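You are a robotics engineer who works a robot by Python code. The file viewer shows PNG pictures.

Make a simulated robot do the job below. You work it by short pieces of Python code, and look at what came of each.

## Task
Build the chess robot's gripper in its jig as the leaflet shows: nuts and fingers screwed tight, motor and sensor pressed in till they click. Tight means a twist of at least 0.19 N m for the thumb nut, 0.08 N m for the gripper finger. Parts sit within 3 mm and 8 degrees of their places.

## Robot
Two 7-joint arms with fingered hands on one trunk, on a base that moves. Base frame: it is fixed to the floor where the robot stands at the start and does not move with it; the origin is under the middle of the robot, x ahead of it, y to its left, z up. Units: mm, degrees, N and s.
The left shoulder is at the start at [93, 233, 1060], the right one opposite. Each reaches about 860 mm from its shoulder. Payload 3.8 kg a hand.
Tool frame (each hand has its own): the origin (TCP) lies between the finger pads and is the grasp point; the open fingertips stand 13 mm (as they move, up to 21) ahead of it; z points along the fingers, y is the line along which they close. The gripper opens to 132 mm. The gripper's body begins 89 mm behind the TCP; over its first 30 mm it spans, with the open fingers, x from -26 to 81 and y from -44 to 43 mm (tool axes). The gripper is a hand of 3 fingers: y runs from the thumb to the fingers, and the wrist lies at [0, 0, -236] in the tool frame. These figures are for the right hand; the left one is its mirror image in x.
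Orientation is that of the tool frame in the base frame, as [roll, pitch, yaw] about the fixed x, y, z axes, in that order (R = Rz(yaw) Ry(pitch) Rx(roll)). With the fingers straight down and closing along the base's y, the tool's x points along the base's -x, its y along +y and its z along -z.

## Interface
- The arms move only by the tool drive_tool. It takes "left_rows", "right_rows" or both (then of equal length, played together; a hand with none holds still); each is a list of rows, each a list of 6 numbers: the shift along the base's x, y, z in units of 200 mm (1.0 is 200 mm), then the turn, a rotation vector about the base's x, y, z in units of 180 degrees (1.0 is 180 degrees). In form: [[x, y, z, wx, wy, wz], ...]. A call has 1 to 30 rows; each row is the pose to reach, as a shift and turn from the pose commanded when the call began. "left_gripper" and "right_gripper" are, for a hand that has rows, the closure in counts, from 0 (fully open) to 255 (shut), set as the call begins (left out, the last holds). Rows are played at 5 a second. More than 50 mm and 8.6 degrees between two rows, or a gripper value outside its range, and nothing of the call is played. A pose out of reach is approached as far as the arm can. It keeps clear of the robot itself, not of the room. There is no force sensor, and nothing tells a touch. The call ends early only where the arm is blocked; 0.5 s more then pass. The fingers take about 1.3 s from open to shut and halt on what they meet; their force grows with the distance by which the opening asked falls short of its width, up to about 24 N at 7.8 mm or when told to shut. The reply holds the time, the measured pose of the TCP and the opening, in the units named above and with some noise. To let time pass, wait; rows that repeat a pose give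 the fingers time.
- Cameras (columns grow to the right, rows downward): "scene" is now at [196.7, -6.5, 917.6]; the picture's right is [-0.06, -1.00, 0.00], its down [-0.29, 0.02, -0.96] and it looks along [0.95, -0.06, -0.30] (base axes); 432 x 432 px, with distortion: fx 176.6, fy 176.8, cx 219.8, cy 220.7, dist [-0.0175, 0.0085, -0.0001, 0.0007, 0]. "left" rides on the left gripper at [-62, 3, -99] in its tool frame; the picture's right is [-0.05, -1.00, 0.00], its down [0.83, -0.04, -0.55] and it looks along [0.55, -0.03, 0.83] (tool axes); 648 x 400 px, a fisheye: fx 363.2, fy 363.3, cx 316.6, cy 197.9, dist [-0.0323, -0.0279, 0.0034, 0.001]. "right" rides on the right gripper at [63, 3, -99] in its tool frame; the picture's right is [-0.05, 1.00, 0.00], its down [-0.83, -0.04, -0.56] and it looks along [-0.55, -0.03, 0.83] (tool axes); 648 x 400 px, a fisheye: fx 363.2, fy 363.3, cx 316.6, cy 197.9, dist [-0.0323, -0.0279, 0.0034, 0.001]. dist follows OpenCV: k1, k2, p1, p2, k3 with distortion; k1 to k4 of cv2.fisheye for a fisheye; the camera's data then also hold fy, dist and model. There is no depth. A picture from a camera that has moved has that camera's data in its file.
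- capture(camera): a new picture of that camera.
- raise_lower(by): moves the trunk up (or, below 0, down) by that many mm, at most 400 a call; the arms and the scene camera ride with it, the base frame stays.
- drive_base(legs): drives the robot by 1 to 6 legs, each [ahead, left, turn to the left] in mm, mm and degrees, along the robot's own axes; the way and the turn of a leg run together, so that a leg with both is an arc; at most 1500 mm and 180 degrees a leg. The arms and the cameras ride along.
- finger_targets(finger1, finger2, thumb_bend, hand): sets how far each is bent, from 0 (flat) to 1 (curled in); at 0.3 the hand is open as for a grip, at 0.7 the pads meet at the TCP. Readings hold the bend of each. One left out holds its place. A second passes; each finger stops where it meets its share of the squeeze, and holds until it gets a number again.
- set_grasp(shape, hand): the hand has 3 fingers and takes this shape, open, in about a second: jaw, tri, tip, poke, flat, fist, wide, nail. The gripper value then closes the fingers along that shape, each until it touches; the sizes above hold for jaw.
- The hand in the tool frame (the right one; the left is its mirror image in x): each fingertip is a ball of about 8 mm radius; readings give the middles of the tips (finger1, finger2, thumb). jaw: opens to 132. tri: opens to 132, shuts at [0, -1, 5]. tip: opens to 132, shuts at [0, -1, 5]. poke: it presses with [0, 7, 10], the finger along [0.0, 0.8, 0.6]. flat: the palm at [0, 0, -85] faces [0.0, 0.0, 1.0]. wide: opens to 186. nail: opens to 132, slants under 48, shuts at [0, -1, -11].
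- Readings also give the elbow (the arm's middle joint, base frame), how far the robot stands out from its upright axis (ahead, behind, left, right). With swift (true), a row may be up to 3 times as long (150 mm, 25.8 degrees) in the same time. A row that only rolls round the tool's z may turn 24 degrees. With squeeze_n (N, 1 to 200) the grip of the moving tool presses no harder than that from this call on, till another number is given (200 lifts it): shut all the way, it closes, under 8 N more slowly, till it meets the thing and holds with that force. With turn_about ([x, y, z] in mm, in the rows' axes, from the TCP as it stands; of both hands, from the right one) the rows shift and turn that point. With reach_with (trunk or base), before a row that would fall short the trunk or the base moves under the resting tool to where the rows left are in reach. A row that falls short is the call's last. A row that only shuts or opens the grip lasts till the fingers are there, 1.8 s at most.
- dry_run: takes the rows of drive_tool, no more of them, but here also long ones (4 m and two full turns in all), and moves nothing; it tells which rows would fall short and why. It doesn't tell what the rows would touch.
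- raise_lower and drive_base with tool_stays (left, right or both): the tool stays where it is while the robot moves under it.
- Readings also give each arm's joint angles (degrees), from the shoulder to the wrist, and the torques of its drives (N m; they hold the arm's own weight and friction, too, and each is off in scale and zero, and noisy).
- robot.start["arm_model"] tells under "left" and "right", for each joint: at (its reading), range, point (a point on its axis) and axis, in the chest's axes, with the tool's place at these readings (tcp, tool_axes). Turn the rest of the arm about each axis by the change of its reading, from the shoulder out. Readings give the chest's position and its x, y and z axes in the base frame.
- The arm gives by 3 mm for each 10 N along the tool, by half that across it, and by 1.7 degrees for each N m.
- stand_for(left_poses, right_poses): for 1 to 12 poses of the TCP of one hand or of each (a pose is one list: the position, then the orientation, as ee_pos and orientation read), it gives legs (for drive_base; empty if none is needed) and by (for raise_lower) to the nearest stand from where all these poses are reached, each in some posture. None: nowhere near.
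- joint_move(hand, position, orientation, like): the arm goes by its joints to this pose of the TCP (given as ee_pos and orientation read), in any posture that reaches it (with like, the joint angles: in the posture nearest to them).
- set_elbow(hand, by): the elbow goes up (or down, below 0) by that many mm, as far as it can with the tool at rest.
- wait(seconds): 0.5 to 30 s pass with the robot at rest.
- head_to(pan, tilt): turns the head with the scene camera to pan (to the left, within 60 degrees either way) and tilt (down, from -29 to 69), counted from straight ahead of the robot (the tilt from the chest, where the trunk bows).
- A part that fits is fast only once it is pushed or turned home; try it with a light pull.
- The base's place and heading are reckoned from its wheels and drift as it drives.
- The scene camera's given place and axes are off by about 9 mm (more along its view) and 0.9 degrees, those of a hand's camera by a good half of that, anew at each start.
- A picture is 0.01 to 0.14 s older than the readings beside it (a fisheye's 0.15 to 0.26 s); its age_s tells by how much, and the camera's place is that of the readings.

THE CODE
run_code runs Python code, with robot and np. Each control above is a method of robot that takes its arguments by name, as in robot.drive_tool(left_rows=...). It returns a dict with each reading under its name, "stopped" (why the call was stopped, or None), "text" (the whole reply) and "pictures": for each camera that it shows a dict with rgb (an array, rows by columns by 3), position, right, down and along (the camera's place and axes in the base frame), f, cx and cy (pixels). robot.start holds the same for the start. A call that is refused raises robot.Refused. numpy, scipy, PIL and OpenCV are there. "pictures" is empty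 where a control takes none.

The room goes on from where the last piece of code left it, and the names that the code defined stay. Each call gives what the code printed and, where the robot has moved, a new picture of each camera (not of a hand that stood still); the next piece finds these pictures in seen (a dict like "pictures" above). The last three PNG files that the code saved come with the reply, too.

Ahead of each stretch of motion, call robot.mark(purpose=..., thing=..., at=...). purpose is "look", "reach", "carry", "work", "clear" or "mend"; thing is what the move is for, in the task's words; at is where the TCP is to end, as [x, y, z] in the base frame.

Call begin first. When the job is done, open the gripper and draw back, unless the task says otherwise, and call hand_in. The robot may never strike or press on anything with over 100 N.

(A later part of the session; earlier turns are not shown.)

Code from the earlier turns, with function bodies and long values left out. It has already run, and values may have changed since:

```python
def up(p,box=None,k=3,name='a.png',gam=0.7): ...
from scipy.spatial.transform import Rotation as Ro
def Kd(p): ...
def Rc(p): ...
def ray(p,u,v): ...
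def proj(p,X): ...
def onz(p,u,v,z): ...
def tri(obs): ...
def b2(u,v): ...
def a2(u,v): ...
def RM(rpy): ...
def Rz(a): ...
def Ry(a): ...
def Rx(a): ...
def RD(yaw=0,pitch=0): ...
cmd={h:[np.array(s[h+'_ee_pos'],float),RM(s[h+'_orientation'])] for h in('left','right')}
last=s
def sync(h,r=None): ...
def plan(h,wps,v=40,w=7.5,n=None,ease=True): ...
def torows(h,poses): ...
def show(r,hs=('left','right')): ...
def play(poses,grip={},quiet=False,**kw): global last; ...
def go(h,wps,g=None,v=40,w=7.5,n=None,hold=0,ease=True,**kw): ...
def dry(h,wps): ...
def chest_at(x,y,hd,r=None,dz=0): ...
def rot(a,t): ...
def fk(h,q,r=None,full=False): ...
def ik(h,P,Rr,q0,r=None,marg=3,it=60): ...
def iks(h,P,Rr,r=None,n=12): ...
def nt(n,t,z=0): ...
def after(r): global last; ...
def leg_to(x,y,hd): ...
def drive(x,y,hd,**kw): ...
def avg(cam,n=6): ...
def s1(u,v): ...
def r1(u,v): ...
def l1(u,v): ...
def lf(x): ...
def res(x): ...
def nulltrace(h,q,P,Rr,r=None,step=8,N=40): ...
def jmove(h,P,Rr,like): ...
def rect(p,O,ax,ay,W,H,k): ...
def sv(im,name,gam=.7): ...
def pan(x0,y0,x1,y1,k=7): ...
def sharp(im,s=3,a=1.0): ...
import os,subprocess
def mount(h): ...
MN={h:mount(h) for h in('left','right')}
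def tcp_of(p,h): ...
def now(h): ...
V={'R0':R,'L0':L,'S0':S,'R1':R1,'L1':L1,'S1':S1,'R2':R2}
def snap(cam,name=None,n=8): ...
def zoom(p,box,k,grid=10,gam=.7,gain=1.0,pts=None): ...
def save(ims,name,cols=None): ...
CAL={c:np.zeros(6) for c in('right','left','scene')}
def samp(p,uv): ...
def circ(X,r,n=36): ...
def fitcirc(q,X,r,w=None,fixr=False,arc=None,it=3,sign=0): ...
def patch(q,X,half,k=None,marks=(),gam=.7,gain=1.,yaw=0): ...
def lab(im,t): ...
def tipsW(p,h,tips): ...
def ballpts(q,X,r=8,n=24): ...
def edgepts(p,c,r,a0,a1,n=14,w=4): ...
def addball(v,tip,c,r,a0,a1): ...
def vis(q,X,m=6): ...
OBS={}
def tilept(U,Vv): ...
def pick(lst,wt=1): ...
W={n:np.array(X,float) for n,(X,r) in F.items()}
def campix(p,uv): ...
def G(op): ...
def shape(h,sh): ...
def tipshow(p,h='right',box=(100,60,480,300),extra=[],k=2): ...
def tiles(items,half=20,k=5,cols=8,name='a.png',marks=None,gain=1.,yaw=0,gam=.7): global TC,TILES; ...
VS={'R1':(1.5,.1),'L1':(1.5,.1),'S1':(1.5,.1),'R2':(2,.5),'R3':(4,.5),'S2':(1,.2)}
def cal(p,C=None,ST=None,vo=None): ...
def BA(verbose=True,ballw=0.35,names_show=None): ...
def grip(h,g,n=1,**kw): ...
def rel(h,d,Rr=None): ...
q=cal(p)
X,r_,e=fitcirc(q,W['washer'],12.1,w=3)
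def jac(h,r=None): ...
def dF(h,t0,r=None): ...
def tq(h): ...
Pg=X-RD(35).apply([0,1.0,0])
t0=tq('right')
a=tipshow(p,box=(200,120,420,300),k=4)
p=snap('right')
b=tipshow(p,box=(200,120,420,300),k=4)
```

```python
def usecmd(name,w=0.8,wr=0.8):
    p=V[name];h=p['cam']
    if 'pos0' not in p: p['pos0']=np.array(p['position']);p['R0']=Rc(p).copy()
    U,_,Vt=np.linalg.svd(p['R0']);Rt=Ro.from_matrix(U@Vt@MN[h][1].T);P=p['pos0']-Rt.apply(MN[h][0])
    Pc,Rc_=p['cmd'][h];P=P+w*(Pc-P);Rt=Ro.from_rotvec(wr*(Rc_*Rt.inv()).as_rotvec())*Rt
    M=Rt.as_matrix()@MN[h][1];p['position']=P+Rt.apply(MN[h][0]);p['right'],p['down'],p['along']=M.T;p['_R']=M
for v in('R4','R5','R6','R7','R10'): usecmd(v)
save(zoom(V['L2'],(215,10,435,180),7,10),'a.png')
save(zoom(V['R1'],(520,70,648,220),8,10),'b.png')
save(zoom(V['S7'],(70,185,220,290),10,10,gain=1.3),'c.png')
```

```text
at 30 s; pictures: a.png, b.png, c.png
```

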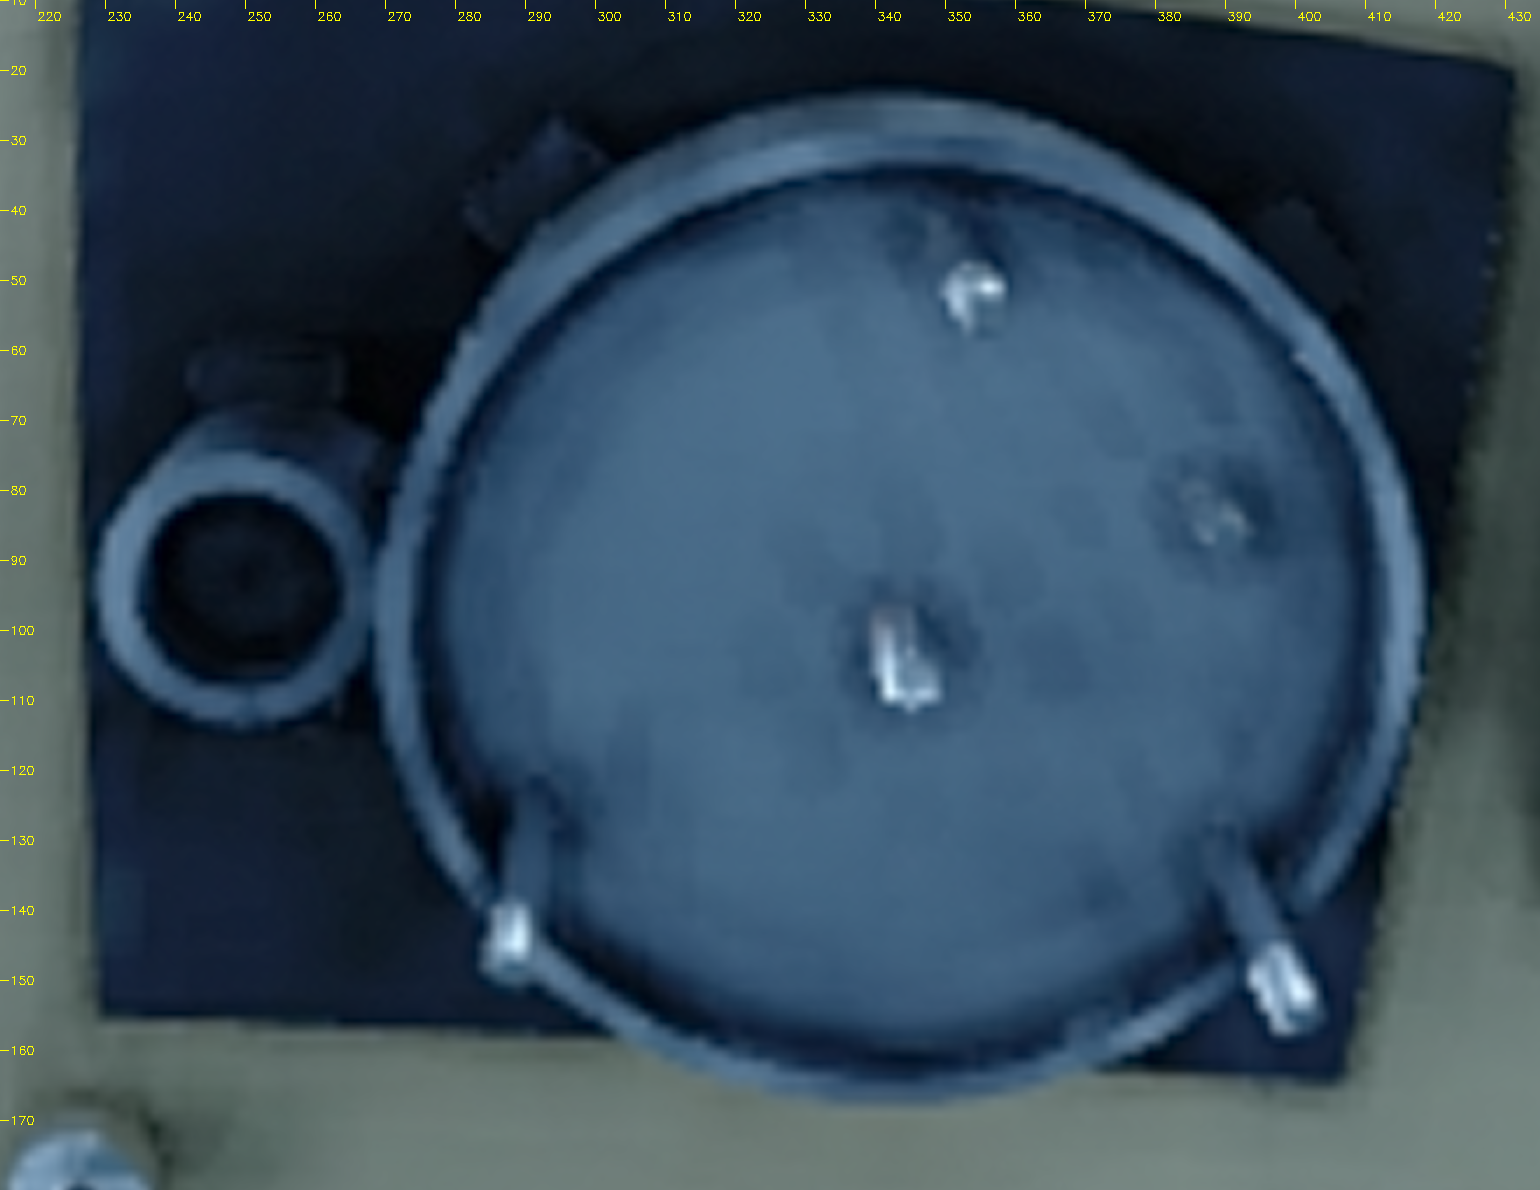

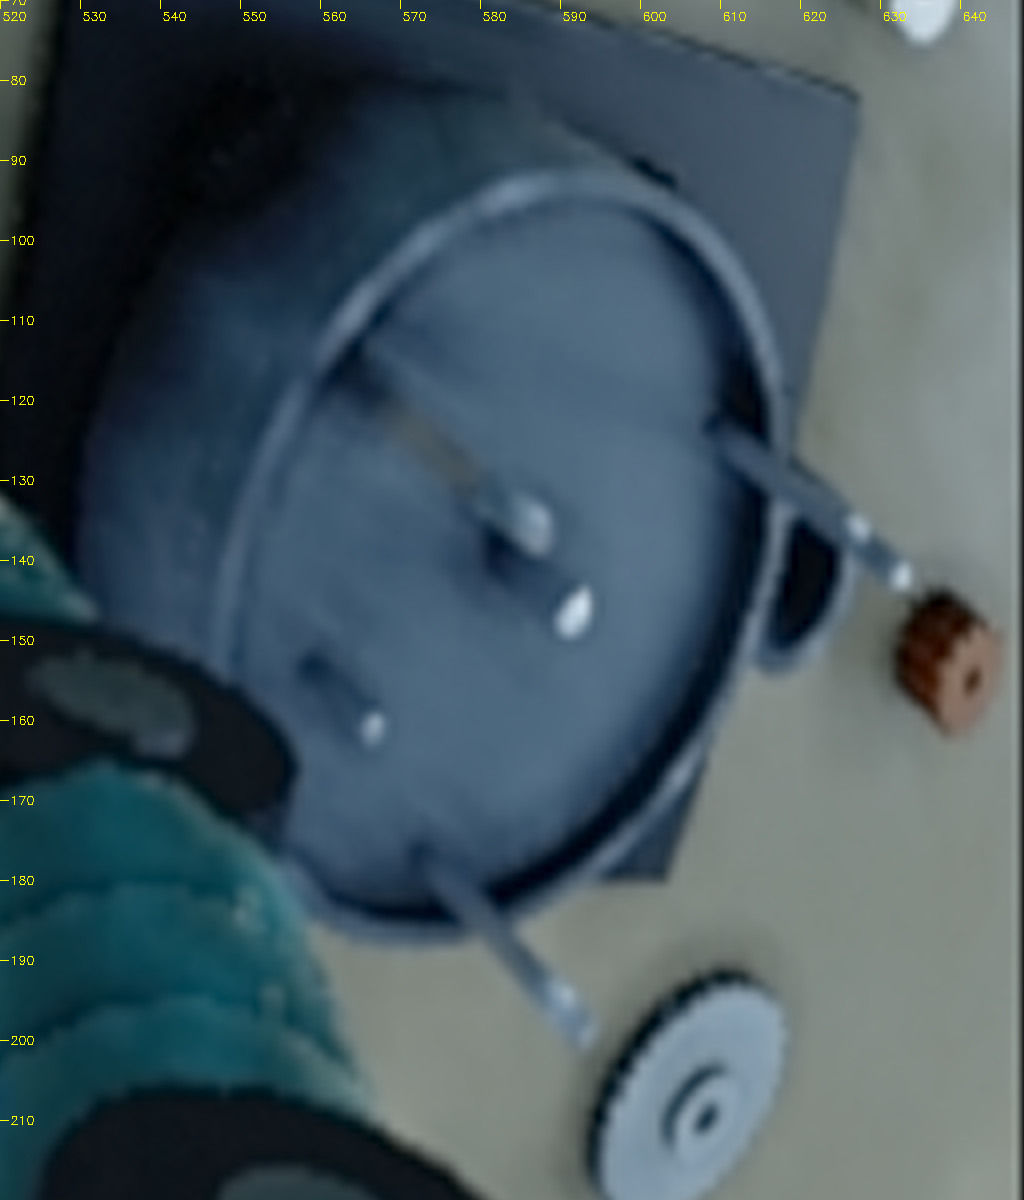

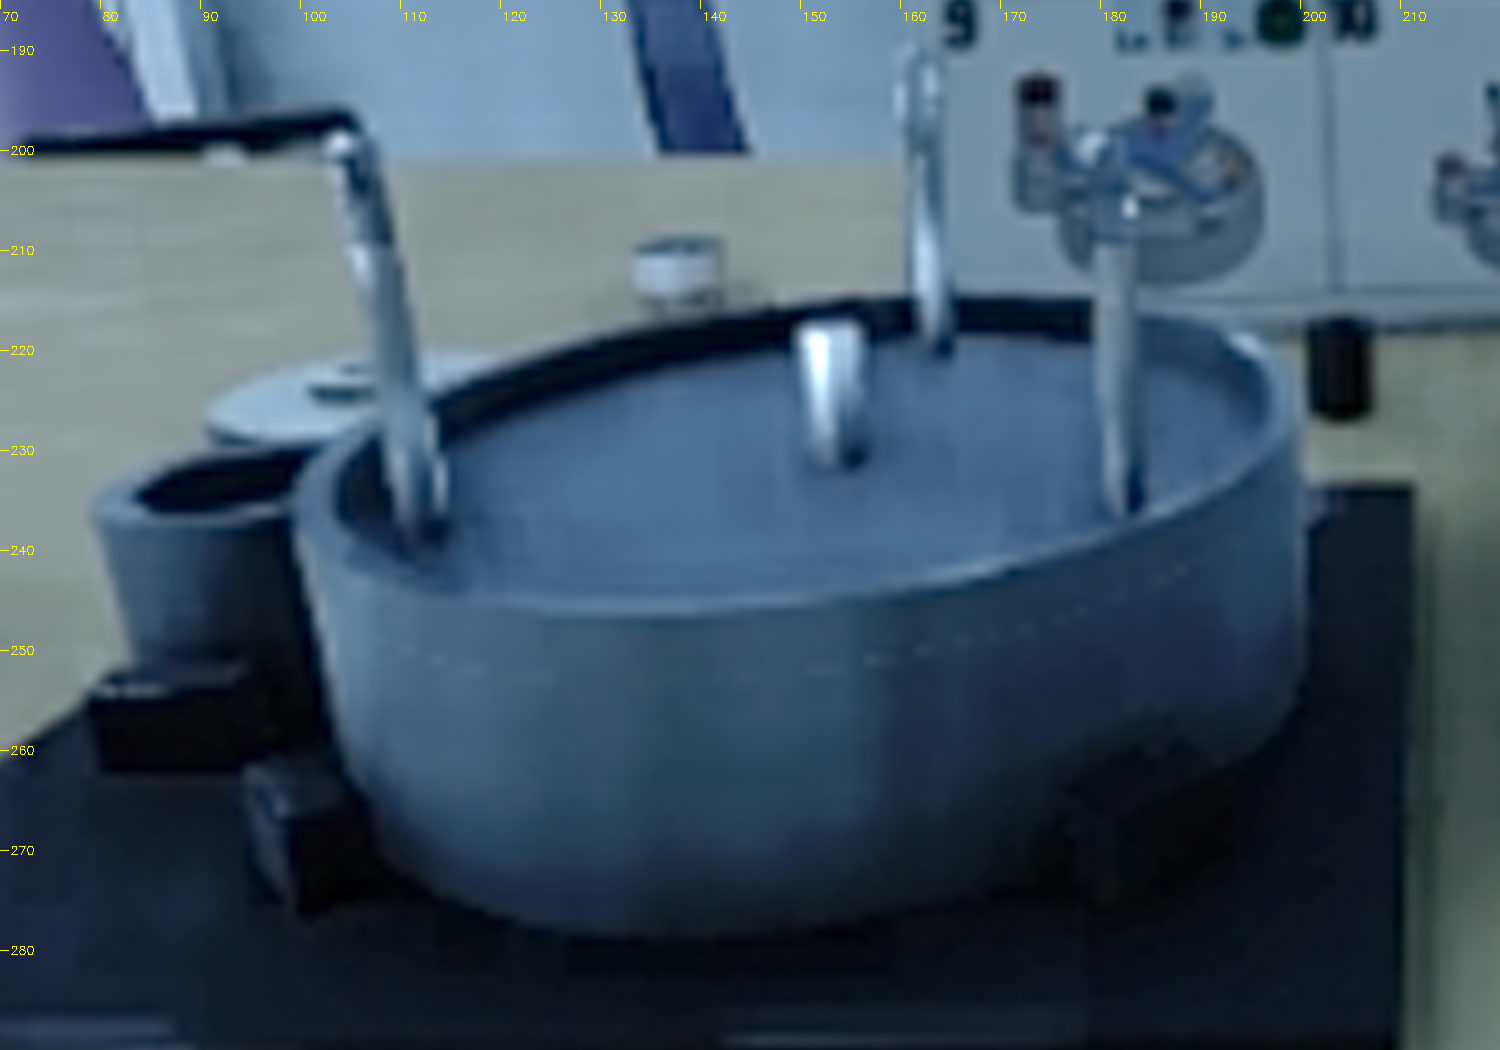

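```python
def zp(v,box,k,d,wt=1):
    for n,(U,Vv) in d.items(): OBS[(n,v)]=(np.array([box[0]+U/k,box[1]+Vv/k]),wt)
def init():
    for n in {n for n,v in OBS}:
        ob=[(cal(V[v]),*OBS[(m,v)][0]) for m,v in OBS if m==n]
        if n not in W and len(ob)>1: W[n]=tri(ob)[0]
zp('L2',(215,10),7,{'tA':(975,297),'t0':(912,680),'tB':(508,950),'tC':(1288,1005),'tP':(1222,520),'pNL':(100,1018),'pNR':(1343,1082),'pFR':(1518,68)},.6)
zp('R1',(520,70),8,{'t0':(574,612),'tP':(373,727),'tA':(583,1035),'tB':(903,577),'tC':(533,527),'pNL':(860,95)},.6)
zp('S7',(70,185),10,{'tB':(343,140),'tA':(920,52),'tC':(1100,140),'t0':(830,325),'pFR':(1413,487)},.7)
W['nutF']=onz(cal(V['R2']),540+(768-600)/6,503/6,795);OBS[('nutF','R2')]=(np.array([540+168.5/6-.5,503.5/6-.5]),1);zp('S7',(70,185),10,{'nutF':(678,248)},.7)
init();BA(False,names_show=['tA','tB','tC','t0','tP','pNL','pFR','nutF']);print(CAL['scene'])
q=cal(V['S7']);pts=proj(q,[W[n] for n in('sl1','pin','nutN','covC','gA','gB','gC','sp1','sp2','sl2','sensor','pNL','pNR') if n in W])
save(zoom(q,(0,190,220,320),7,20,gain=1.3,pts=pts),'a.png');save(zoom(q,(220,170,432,330),7,20,gain=1.3,pts=pts),'b.png')
tiles([(n,v) for n in('sp1','sl2') for v in('R5','R6','R7','R10')]+[('gA','R5'),('gA','R6'),('sensor','R4'),('sensor','R6')],name='c.png',cols=6)
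```

```text
nutF [785.89 255.91 796.14] [2.43 4.04 3.48]
pFR [677.93  21.49 784.3 ] [0.9  0.99 2.13]
pNL [471.96 183.42 784.21] [1.05 1.06 1.73]
t0 [578.22  85.68 842.06] [0.67 0.66 1.04]
tA [632.33  97.98 873.81] [0.6  0.6  1.04]
tB [543.25 126.9  873.66] [0.71 0.67 1.06]
tC [561.99  35.36 873.16] [0.64 0.67 0.91]
tP [608.65  54.84 838.51] [0.67 0.71 1.21]
[ 1.66  7.29 -6.32  0.11 -0.44 -0.54]
at 30 s; pictures: a.png, b.png, c.png
```

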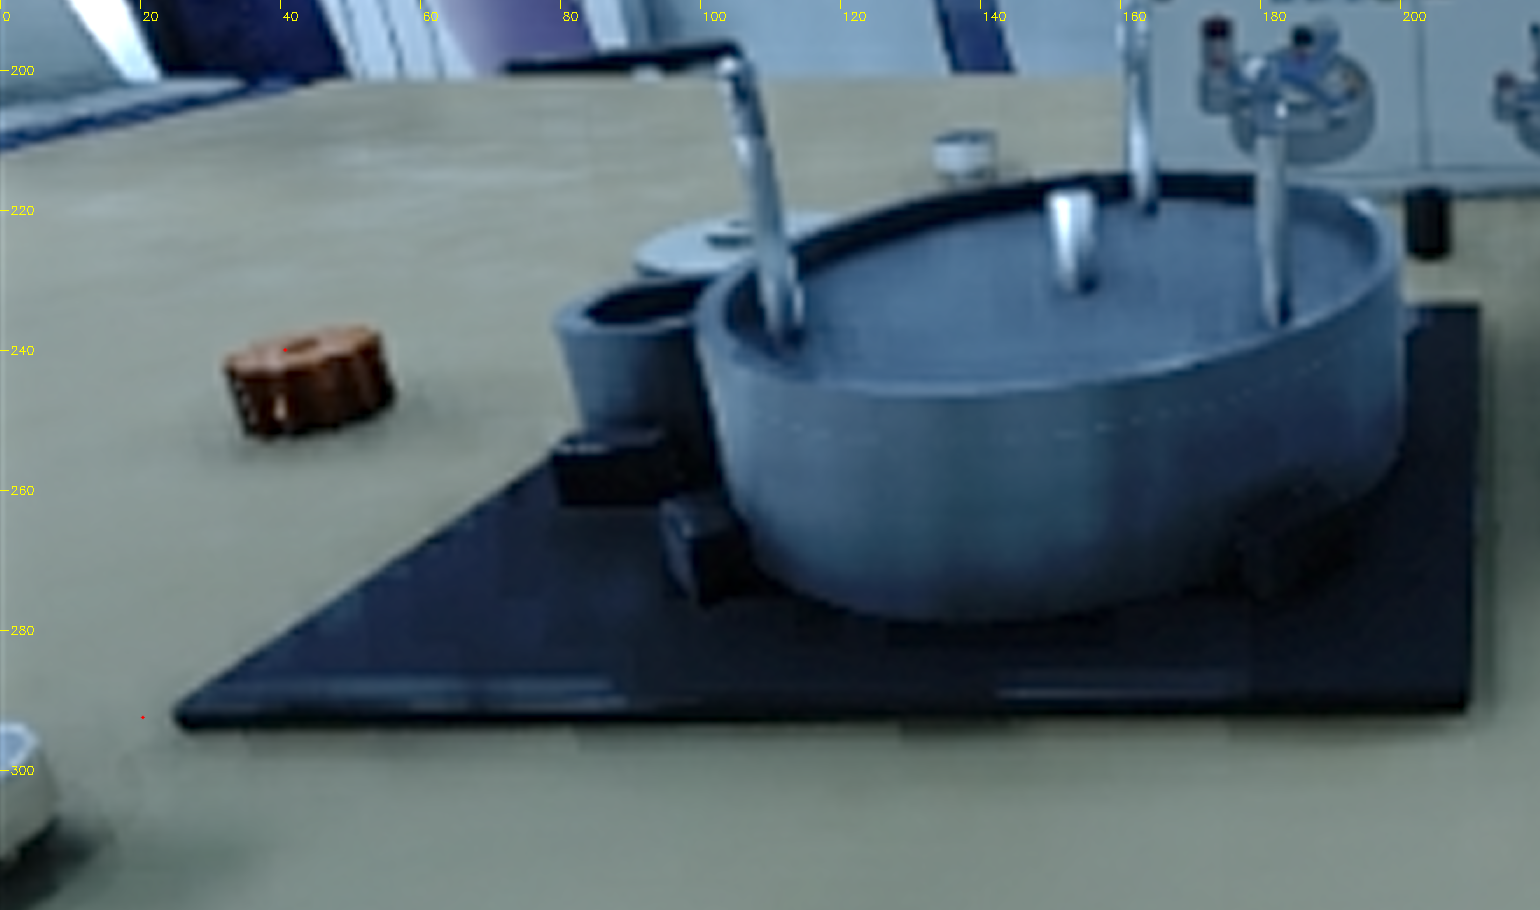

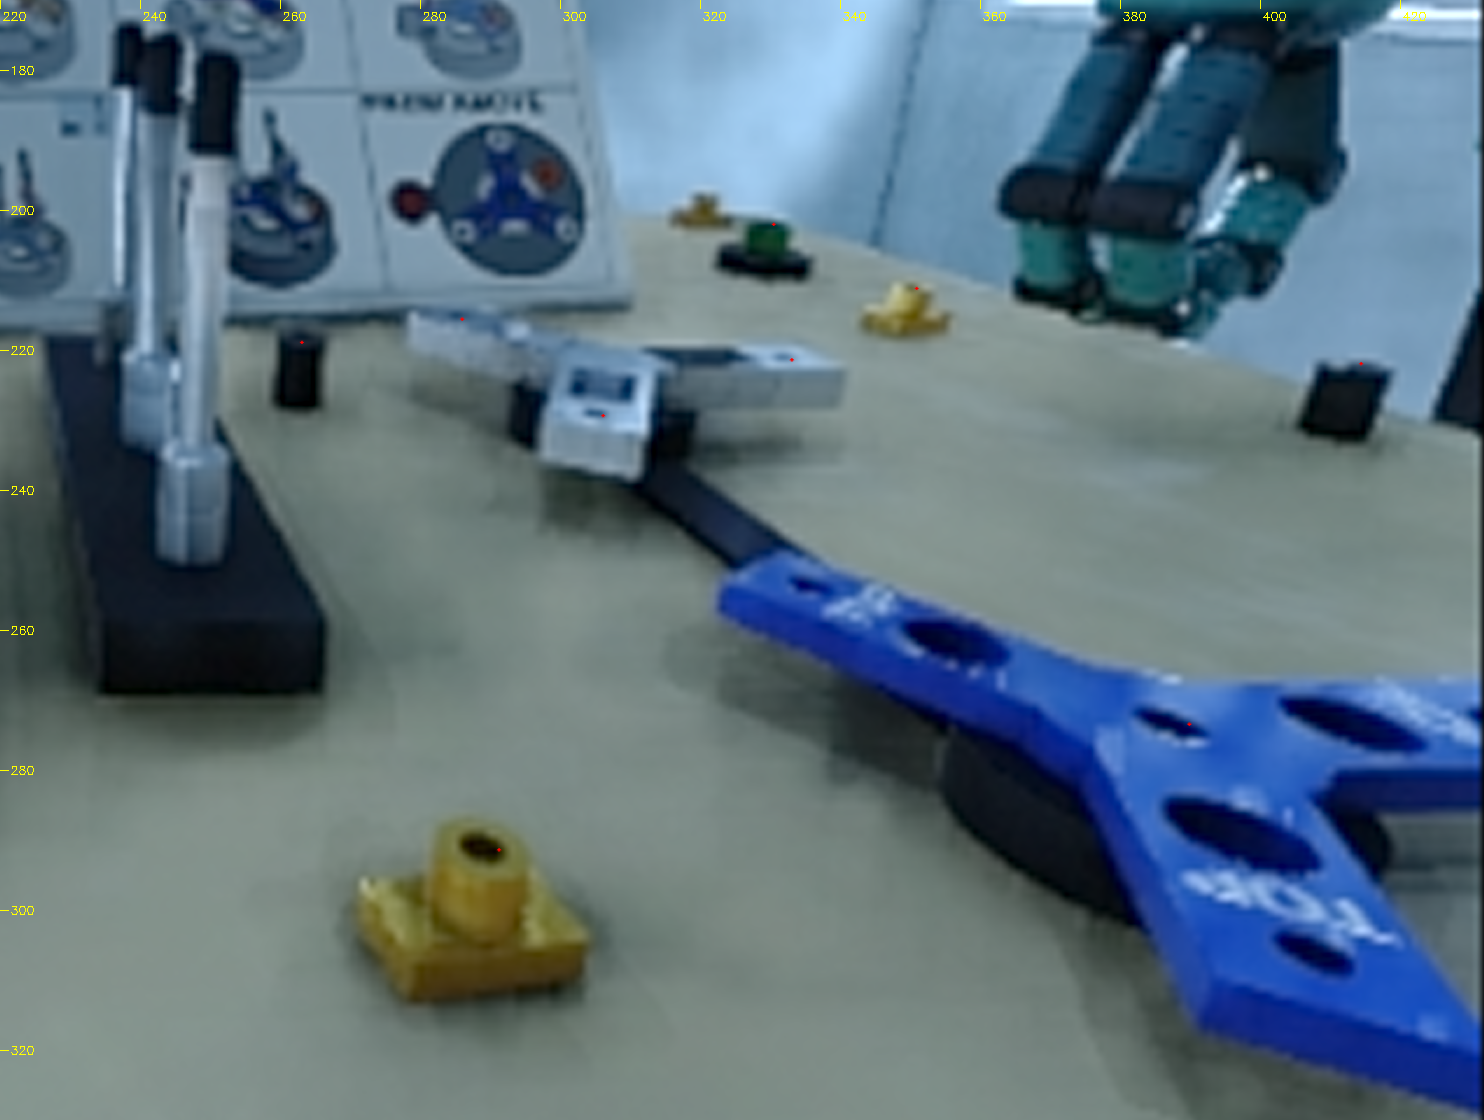

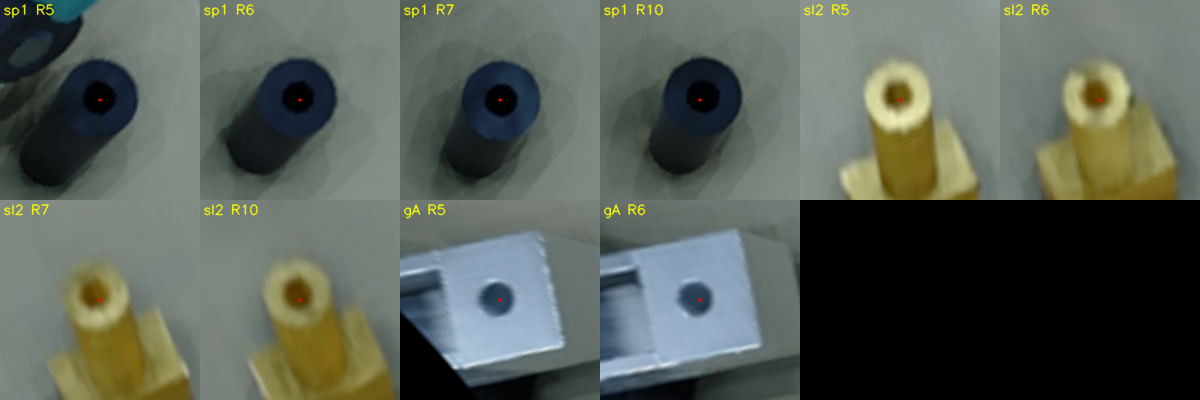

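```python
pick([(99,97.5),(298,97),(500.5,100),(702,97),(898,95),(1096,94),(95.5,294),(298,293),(496,299),(695.5,298.5)])
zp('S7',(0,190),7,{'pin':(303,343),'pNL':(174,712),'pNR':(1470,700)},.7)
zp('S7',(220,170),7,{'sl1':(481,847),'covC':(1172,722),'gC':(594,413),'gA':(786,357),'sp2':(299,340),'sp1':(1352,370),'sl2':(910,287),'sensor':(768,226),'sl3':(705,197)},.7)
init();BA()
q=cal(V['L2']);c0=W['t0']
for z in (826,828,830):
    print(z,fitcirc(q,[c0[0],c0[1],z],66,arc=(90,270),w=3),fitcirc(cal(V['R1']),[c0[0],c0[1],z],66,arc=(0,200),w=3))
def onvert(q,u,v,xy):
    o,r=ray(q,u,v);t=((np.array(xy[:2])-o[:2])@r[:2])/(r[:2]@r[:2]);return o+t*r
qs=cal(V['S7']);print('floor',onvert(qs,70+83.7,185+45.8,W['t0']),onvert(qs,70+42,185+53.5,W['tB']),onvert(qs,70+93.5,185+35,W['tA']))
# finger joints from their caps, in the tool frame
def toolcam(p):
    h=p['cam'];c=CAL[h];Rm=MN[h][1];pos=MN[h][0]+Rm@c[:3];Rm=Rm@Ro.from_rotvec(np.radians(c[3:])).as_matrix()
    q={k:p[k] for k in('f','fy','cx','cy','dist','model','rgb')};q.update(position=pos,right=Rm[:,0],down=Rm[:,1],along=Rm[:,2]);return q
def onx(q,u,v,x):
    o,r=ray(q,u,v);return o+r*(x-o[0])/r[0]
q=toolcam(V['R5'])
print('tri39',onx(q,441,149,21),onx(q,526,217,22),onx(q,165,200,10.5),onx(q,76,260,11.5))
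print('tri0',onx(q,366.5,146.5,21),onx(q,458,209,22),onx(q,228,195,10.5),onx(q,121,250,11.5))
print('nail15',onx(q,423,157,21),onx(q,535,221,22),onx(q,155,205,10.5),onx(q,61,267,11.5))
print('jaw132',onx(q,535,158,21),onx(q,561,228,22),onx(q,74,205,10.5),onx(q,60,269,11.5))
```

```text
L0 rms 0.23 [-0.05 -0.05  0.1  -0.02  0.01 -0.01] []
L1 rms 0.11 [-0.8  -0.04  0.37 -0.01 -0.01 -0.01] []
L2 rms 0.30 [ 0.    0.02 -0.08  0.   -0.01  0.  ] []
R0 rms 0.15 [ 0.06  0.05 -0.03  0.03  0.    0.01] []
R1 rms 0.21 [-0.89  2.28  1.11 -0.   -0.   -0.  ] []
R10 rms 0.10 [-0.11  0.2  -0.13  0.01  0.01  0.01] []
R2 rms 0.14 [ 1.04 -0.26  2.29  0.03  0.07 -0.02] []
R3 rms 0.08 [-2.04  2.51  1.88  0.05 -0.02  0.14] []
R4 rms 0.14 [ 0.11  0.01  0.24 -0.   -0.02  0.02] []
R5 rms 0.17 [-0.09 -0.02 -0.01  0.   -0.   -0.01] []
R6 rms 0.10 [-0.13 -0.26 -0.03 -0.01  0.01 -0.01] []
R7 rms 0.30 [ 0.32 -0.02 -0.09 -0.01  0.   -0.  ] []
S7 rms 0.30 [-0.01 -0.   -0.   -0.    0.    0.  ] []
balls [ 0.07  0.05  0.19  0.05 -0.45 -0.09 -0.15 -0.12  0.22  0.07 -0.09  0.12
  0.09  0.22  0.44] [7.96 9.2 ]
right [ 7.   -1.85  1.04  0.02  0.25 -0.16] sd [0.21 0.19 0.19 0.08 0.08 0.06]
left [-1.84 -0.28  8.85 -0.13 -0.01  0.25] sd [0.29 0.3  0.18 0.14 0.09 0.06]
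scene [ 3.32  5.69 -9.12 -0.13 -0.6  -0.63] sd [0.9  1.13 0.65 0.2  0.11 0.14]
{0: array([ 1.66, -0.29, -0.02]), 1: array([0., 0., 0.])}
covC [ 554.04 -207.13  802.06] [0.48 0.54 0.74]
gA [ 741.46 -223.05  805.69] [0.23 0.43 0.39]
gB [ 770.77 -133.99  805.41] [0.45 0.53 0.65]
gC [ 678.91 -153.09  805.53] [0.44 0.49 0.61]
gear [680.5  266.01 792.28] [1.54 2.86 2.18]
nutF [785.72 257.27 795.42] [2.09 2.38 2.11]
nutN [444.46 180.23 795.31] [0.72 0.7  1.05]
nutR [ 623.1  -383.46  795.66] [0.48 0.56 0.99]
pFR [677.97  21.14 784.16] [0.86 0.81 1.39]
pNL [472.52 182.79 783.85] [0.77 0.91 1.22]
pNR [514.19 -13.99 782.86] [0.83 0.79 1.03]
pin [564.9  281.18 797.8 ] [0.66 0.89 1.26]
sensor [ 977.24 -308.55  804.52] [1.55 0.5  1.19]
sl1 [509.61 -94.97 797.41] [0.45 0.58 0.69]
sl2 [ 880.91 -324.72  798.74] [0.74 0.24 0.59]
sl3 [1090.6  -320.21  798.6 ] [2.43 0.7  1.53]
sp1 [ 778.61 -397.    802.55] [0.41 0.32 0.76]
sp2 [746.77 -81.3  801.6 ] [1.18 0.76 1.28]
t0 [578.31  85.68 842.49] [0.64 0.63 0.94]
tA [632.4   97.93 874.37] [0.57 0.57 0.96]
tB [543.24 127.15 874.3 ] [0.67 0.67 0.92]
tC [562.2   35.26 873.77] [0.61 0.62 0.79]
tP [608.75  54.77 838.91] [0.65 0.69 1.18]
washer [ 784.41 -340.88  787.79] [0.5  0.23 0.98]
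826 (array([577.72,  84.84, 826.  ]), np.float64(64.43821456852523), np.float64(0.15460855788545294)) (array([579.43,  87.97, 826.  ]), np.float64(64.1454180417977), np.float64(0.1129403508628629))
828 (array([578.32,  85.16, 828.  ]), np.float64(64.03540911449655), np.float64(0.16446576220653644)) (array([579.09,  86.6 , 828.  ]), np.float64(63.6068718011423), np.float64(0.10547233813179373))
830 (array([579.05,  85.81, 830.  ]), np.float64(68.24082877433155), np.float64(0.11526662838219517)) (array([576.27,  83.19, 830.  ]), np.float64(65.93784851533567), np.float64(0.21418767867946542))
floor [577.85  86.41 822.16] [542.89 127.51 820.96] [632.06  98.54 821.8 ]
tri39 [ 21.    42.04 -12.61] [ 22.    51.37 -45.58] [ 10.5  -35.73 -16.  ] [ 11.5  -53.01 -43.49]
tri0 [ 21.    21.81 -10.18] [ 22.    36.77 -41.46] [ 10.5  -16.54 -14.87] [ 11.5  -39.88 -39.07]
nail15 [ 21.    35.68 -17.07] [ 22.    52.95 -47.12] [ 10.5  -38.17 -18.38] [ 11.5  -57.   -46.48]
jaw132 [ 21.    70.26 -18.1 ] [ 22.    58.5  -50.15] [ 10.5  -71.91 -16.47] [ 11.5  -56.91 -47.23]
at 30 s; pictures: none, as the robot has not moved
```

```python
def handsph(sh,yf,yt):
    if sh=='nail':
        fz=np.interp(yf,[8,25,35,74],[-11.3,-10.7,-6.7,5]);f=[(yf,fz),(yf+21,fz-7),(np.interp(yf,[8,15,35],[50,53,62]),-47),(30,-90)]
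        t=[(-yt,fz-1),(-yt-20,fz-8),(-np.interp(yt,[8,18,36],[53,57,65]),-46.5),(-30,-90)]
    else:
        I=lambda y,a:np.interp(y,[5,27.5,74.5],a)
        f=[(yf,5),(I(yf,[21.8,42,70]),I(yf,[-10.2,-12.6,-18])),(I(yf,[36.8,51.4,58.5]),I(yf,[-41.5,-45.6,-50])),(30,-90)]
        t=[(-yt,4.2),(I(yt,[-16.5,-35.7,-72]),I(yt,[-14.9,-16,-16.5])),(I(yt,[-40,-53,-57]),I(yt,[-39,-43.5,-47])),(-30,-90)]
    out=[]
    for x,ch,rs in((12,f,[8,10,11,11]),(-12,f,[8,10,11,11]),(0,t,[9.2,11,12,12])):
        for i in range(3):
            for u in np.linspace(0,1,6):
                y,z=np.array(ch[i])*(1-u)+np.array(ch[i+1])*u;out.append([x,y,z,rs[i]*(1-u)+rs[i+1]*u])
    return np.array(out)
FLOOR=822
def clear(P,Rr,sph,obs,rim=True):
    C=np.array(P)+Rr.apply(sph[:,:3]);best={}
    for n,(x,y,r,zt) in obs.items():
        dh=np.hypot(C[:,0]-x,C[:,1]-y)-r;dz=C[:,2]-zt
        best[n]=float((np.where(dz>0,np.hypot(np.maximum(dh,0),dz),dh)-sph[:,3]).min())
    if rim:
        rr=np.hypot(C[:,0]-W['t0'][0],C[:,1]-W['t0'][1]);dh=np.abs(rr-65.8)-2.3;dz=C[:,2]-830
        best['rim']=float((np.where(dz>0,np.hypot(np.maximum(dh,0),dz),dh)-sph[:,3]).min())
    k=min(best,key=best.get);return round(best[k],1),k
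def jigobs(): 
    o={n:(W[n][0],W[n][1],3.2,875) for n in('tA','tB','tC')};o['tP']=(W['tP'][0],W['tP'][1],3.2,839.5);return o
for yaw in range(-60,100,10): print(yaw,clear([*W['t0'][:2],820],RD(yaw),handsph('nail',21,24),jigobs()),end=' ')
def inhand(p,z,r,**kw):
    X,rr,e=fitcirc(toolcam(p),[kw.pop('x',0),kw.pop('y',0),z],r,**kw);return X,rr,e
print();print(inhand(V['R10'],-10.2,4.1,w=2),inhand(V['R9'],-10.2,4.1,w=2),inhand(V['R8'],-10.2,4.1,w=2),inhand(V['R8'],-10.2,12.1,w=2))
dry('right',[([740,-250,935],RD(25)),([600,0,935],RD(5)),([578,86,890],RD(0))])
for yw in (13,60,90): dry('left',[([575,230,1000],RD(13+(yw-13)*.6)),([565,281,900],RD(yw))])
```

```text
-60 (-9.6, 'tA') -50 (-0.7, 'tA') -40 (5.4, 'tC') -30 (-3.8, 'tC') -20 (-12.6, 'tC') -10 (-8.0, 'tC') 0 (1.2, 'tC') 10 (1.6, 'tB') 20 (-7.4, 'tB') 30 (-11.6, 'tB') 40 (-10.7, 'tP') 50 (-11.2, 'tB') 60 (-7.7, 'tB') 70 (1.2, 'tB') 80 (6.4, 'tA') 90 (-2.9, 'tA') 
(array([ -0.95,   0.64, -10.2 ]), np.float64(4.280014643307659), np.float64(0.051281916060814225)) (array([ -1.01,   0.59, -10.2 ]), np.float64(4.249157255553315), np.float64(0.04638987258711072)) (array([ -0.75,   0.64, -10.2 ]), np.float64(4.200216449361261), np.float64(0.05101962456735898)) (array([ -0.69,   0.62, -10.2 ]), np.float64(12.26210706275113), np.float64(0.04589988033697269))
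right hand would fall short: row 15, 16 (row 15: the arm would meet the other arm; short by 35.0 mm and 2.0 degrees; the last pose is in reach with the trunk moved by 50.0 mm; with reach_with the robot looks for a place from which the rows are in reach)
right fingertips at the last pose, as now bent (base frame): [[566.0, 100.0, 901.0], [590.0, 100.0, 901.0], [578.0, 68.0, 902.0]]
every row is in reach
left fingertips at the last pose, as now bent (base frame): [[560.0, 356.0, 895.0], [536.0, 351.0, 895.0], [581.0, 208.0, 896.0]]
every row is in reach
left fingertips at the last pose, as now bent (base frame): [[506.0, 329.0, 895.0], [494.0, 308.0, 895.0], [629.0, 244.0, 896.0]]
every row is in reach
left fingertips at the last pose, as now bent (base frame): [[490.0, 293.0, 895.0], [490.0, 269.0, 895.0], [639.0, 281.0, 896.0]]
at 30 s; pictures: scene
```

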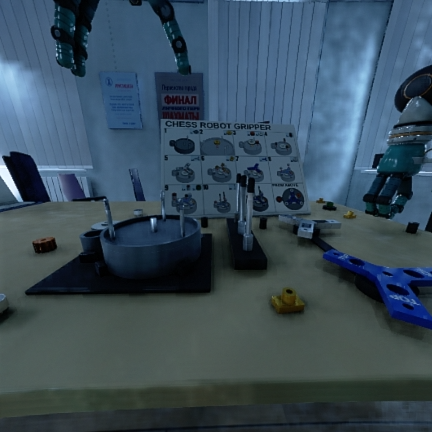

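```python
def dry2(d):
    ps={h:plan(h,w) for h,w in d.items()};N=max(len(v) for v in ps.values());ps={h:v+[v[-1]]*(N-len(v)) for h,v in ps.items()}
    r=robot.dry_run(**{h+'_rows':torows(h,v[:30]) for h,v in ps.items()});t=r['text'];print('\n'.join(l for l in t.split('\n') if 'fingertips' not in l));return 'fall short' not in t
def go2(d,g={},hold=2,v=40,**kw):
    ps={h:plan(h,w,v=v) for h,w in d.items()};N=max(len(v) for v in ps.values())+hold
    return play({h:v+[v[-1]]*(N-len(v)) for h,v in ps.items()},g,**kw)
def lasterr(h): return np.array(last[h+'_ee_pos'])-cmd[h][0]
cmd['left']=[np.array([617.85,121.5,1049.4]),RD(12.97)]
d={'right':[([765,-310,905],RD(40)),([690,-130,945],RD(55)),([600,40,935],RD(72)),([578,86,895],RD(77))],'left':[([590,215,1010],RD(50)),([565,281,925],RD(90))]}
if dry2(d):
    robot.mark(purpose='carry',thing='brass washer',at=[578,86,822])
    go2(d,{'left':G(48)})
    snap('right');snap('left');snap('scene')
    print(inhand(V['R11'],-10.2,4.2,w=2))
```

```text
every row is in reach
t 34.0 stopped None
  right [577.7, 86.1, 895.0] [179.7, 0.1, -103.0] open 14.5 q [124.5, 30.4, -70.9, 94.1, 97.9, -94.6, -62.5] err [-0.3  0.1  0. ]
  left [563.9, 281.4, 925.5] [-179.9, 0.1, -90.2] open 48.2 q [123.8, 87.9, -79.8, 113.8, -72.8, 91.3, 40.6] err [-1.1  0.4  0.5]
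R11 tcp [577.71  86.4  893.51] err [-0.29  0.4  -1.49] rot err [0.35 0.19 0.11] tips [[11.9, 13.1, -11.3], [-11.9, 13.5, -11.5], [0.4, -17.4, -11.7]] 14.5
L3 tcp [565.81 280.49 924.3 ] err [ 0.81 -0.51 -0.7 ] rot err [-0.   -0.06 -0.25] tips [[-12.2, 32.4, 5.2], [12.4, 32.5, 5.1], [-0.5, -33.4, 4.1]] 48.2
S8
(array([ -1.12,   0.67, -10.2 ]), np.float64(4.215138129199445), np.float64(0.052624835048736295))
at 34 s; pictures: scene, right, left
```

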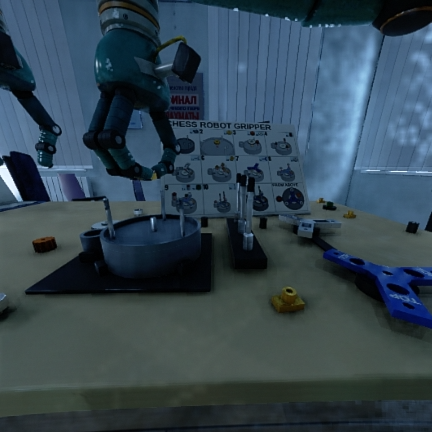

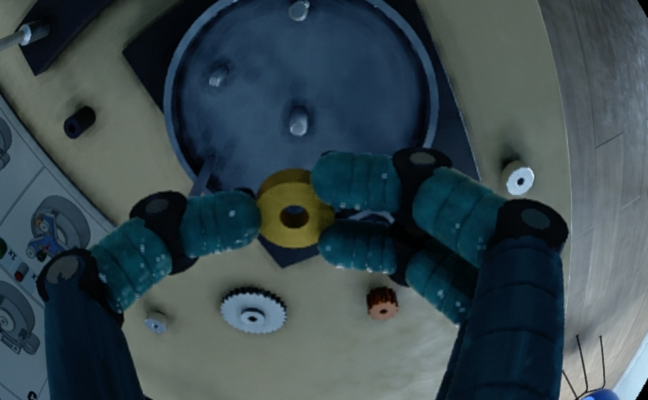

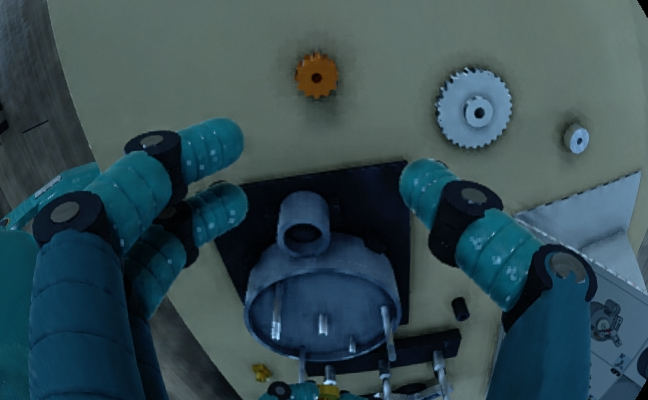

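```python
usecmd('R11',.6,.4);usecmd('L3',.6,.6);VS['R11']=VS['L3']=(.35,.07)
W['sp3']=onz(cal(V['R11']),72,128,802)
tiles([(n,v) for n in('t0','tP','tA','tB','tC') for v in('R11','L3','L2','S8')],half=10,k=10,cols=8,name='a.png')
tiles([(n,v) for n in('pin','gear','nutF','nutN','sp3','sl1') for v in('R11','L3')],half=20,k=6,cols=6,name='b.png')
```

```text
at 34 s; pictures: a.png, b.png
```

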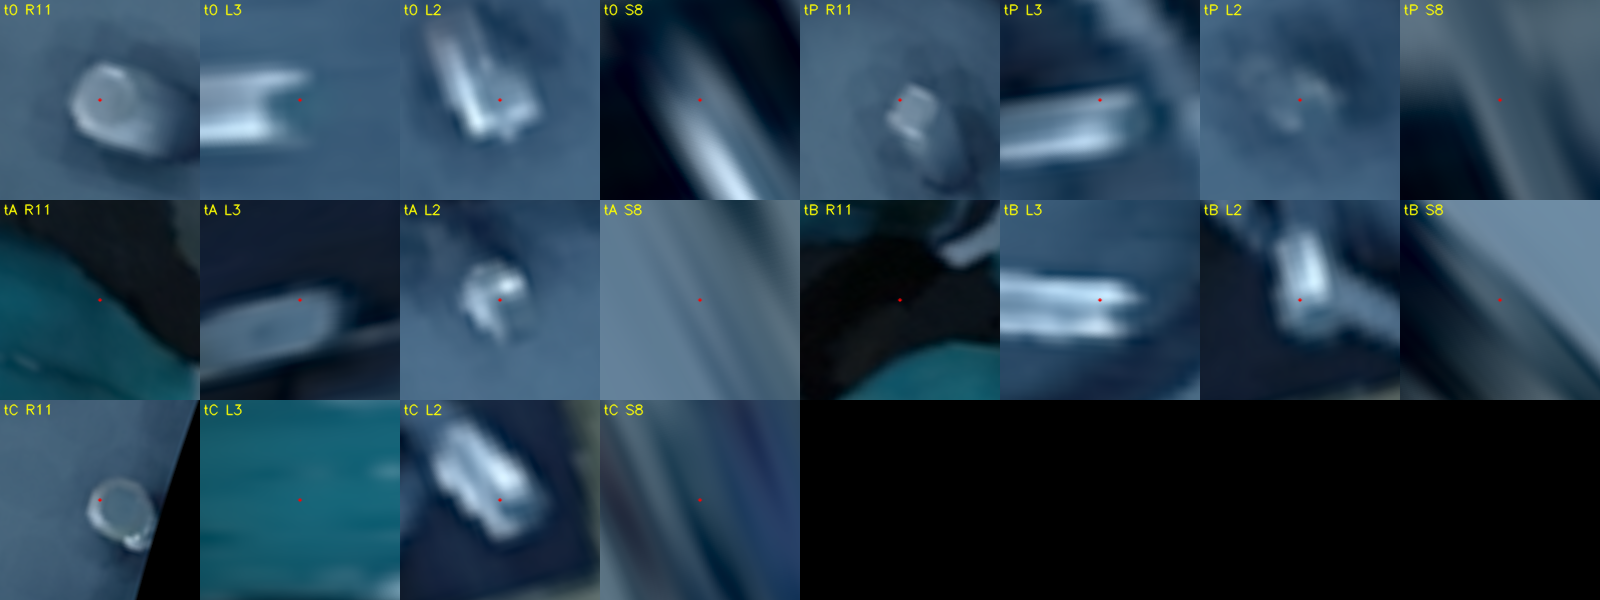

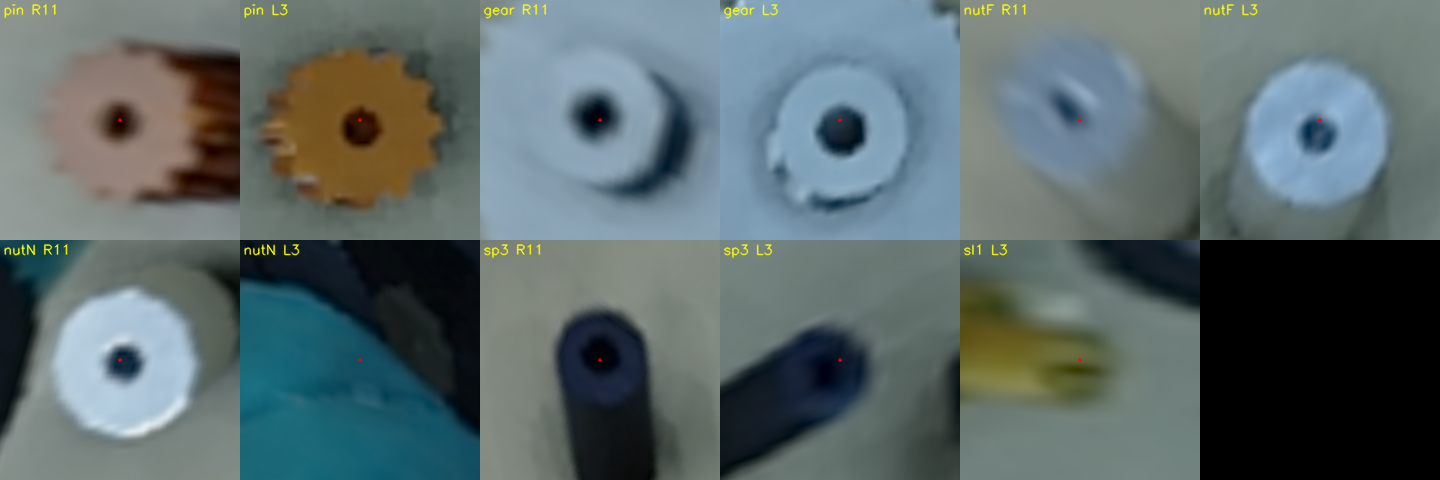

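```python
pick([(119,122),(361,127),(596,116),(841,130),(1068,106),(1317,133),(124,363),(601,357),(826,372)])
tiles([(n,v) for n in('t0','tP','tA','tB','tC') for v in('R11','L3','L2','S8')],half=10,k=10,cols=8,name='t.png')
pick([(109,98),(914,109),(123,509)]);pick([(296,106),(1135,113),(322,311),(1128,311)],.6)
for k in list(OBS):
    if k[0] in('t0','tP','tA','tB','tC') and k[1] in('L2','R1'): OBS[k]=(OBS[k][0],.35)
e=[addball('L3',[0,-33.4,4.2],(425,185),26,70,230),addball('L3',[-12,32.5,5.1],(219,143),25,-60,70),addball('L3',[12,32.5,5.1],(224,204),23,-60,60)]
save(zoom(V['L3'],(180,100,480,260),4,20,pts=np.vstack(e)),'b.png');os.remove('t.png')
BA()
```

```text
L0 rms 0.30 [-0.09  0.03  0.12 -0.    0.02 -0.01] []
L1 rms 0.15 [-0.78 -0.24  0.36  0.02 -0.01  0.01] []
L2 rms 0.73 [ 0.02 -0.11 -0.11  0.01 -0.01  0.02] [('tA', array([1.5, 1. ])), ('tB', array([-0.5,  1.4])), ('tC', array([1.5, 1.5])), ('tP', array([0.3, 2.2]))]
L3 rms 0.28 [ 0.11 -0.02  0.04  0.02 -0.06 -0.  ] []
R0 rms 0.14 [ 0.09 -0.03  0.03  0.01 -0.01 -0.  ] []
R1 rms 0.19 [-0.87  1.64  1.19 -0.01 -0.03  0.01] []
R10 rms 0.10 [-0.14  0.2  -0.13  0.01  0.01  0.  ] []
R11 rms 0.17 [ 0.02  0.4  -0.28 -0.03  0.06  0.01] []
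R2 rms 0.16 [ 0.49 -0.53  2.36  0.09  0.03 -0.03] []
R3 rms 0.08 [-2.02  2.4   1.83  0.04 -0.03  0.15] []
R4 rms 0.14 [ 0.11  0.01  0.25 -0.   -0.02  0.02] []
R5 rms 0.15 [-0.12 -0.01  0.03  0.   -0.   -0.01] []
R6 rms 0.10 [-0.12 -0.27 -0.02 -0.01  0.01 -0.01] []
R7 rms 0.28 [ 0.28 -0.03 -0.1  -0.01  0.   -0.01] []
S7 rms 0.29 [-0.01 -0.01 -0.   -0.    0.    0.  ] []
balls [ 0.08  0.07  0.19  0.05 -0.46 -0.1  -0.14 -0.16  0.16  0.1  -0.12  0.06
  0.12  0.28  0.44 -0.03 -0.05  0.28] [8.05 9.09]
right [ 6.67 -1.7   1.06  0.08  0.34 -0.22] sd [0.19 0.17 0.17 0.07 0.07 0.05]
left [-2.09 -0.65  8.78 -0.33  0.11  0.28] sd [0.19 0.2  0.16 0.1  0.06 0.05]
scene [ 5.06  4.96 -9.67 -0.19 -0.77 -0.62] sd [0.76 1.   0.55 0.18 0.1  0.11]
{0: array([ 2.01, -1.52,  0.02]), 1: array([0., 0., 0.])}
covC [ 553.83 -207.94  802.81] [0.44 0.43 0.66]
gA [ 741.24 -223.59  806.11] [0.21 0.36 0.34]
gB [ 770.33 -134.44  805.82] [0.4  0.48 0.62]
gC [ 678.5  -153.73  806.1 ] [0.39 0.42 0.54]
gear [679.52 265.46 792.75] [0.49 0.44 0.63]
nutF [784.78 257.31 795.97] [0.73 0.5  0.7 ]
nutN [443.8  179.11 795.67] [0.45 0.47 0.68]
nutR [ 622.82 -383.63  797.02] [0.46 0.53 0.83]
pFR [677.41  20.43 784.69] [0.78 0.74 1.29]
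pNL [471.87 181.74 784.51] [0.58 0.78 0.92]
pNR [513.74 -15.13 783.61] [0.74 0.66 0.88]
pin [564.14 280.49 797.87] [0.36 0.4  0.61]
sensor [ 977.25 -308.38  804.4 ] [1.51 0.48 1.15]
sl1 [509.22 -96.01 798.19] [0.36 0.42 0.53]
sl2 [ 880.87 -324.7   798.69] [0.71 0.23 0.56]
sl3 [1090.64 -319.84  798.42] [2.3  0.68 1.43]
sp1 [ 778.68 -397.07  802.7 ] [0.4  0.31 0.73]
sp2 [746.13 -81.85 802.08] [1.15 0.72 1.22]
sp3 [729.55  50.27 801.99] [0.7  0.46 0.79]
t0 [578.29  84.82 842.73] [0.32 0.38 0.64]
tA [631.67  96.44 875.41] [0.52 0.69 0.69]
tB [542.59 125.99 875.56] [0.49 0.68 0.64]
tC [561.28  33.19 874.73] [0.31 0.34 0.79]
tP [607.16  53.33 840.54] [0.4  0.36 0.81]
washer [ 784.35 -341.01  788.  ] [0.49 0.22 0.95]
at 34 s; pictures: b.png
```

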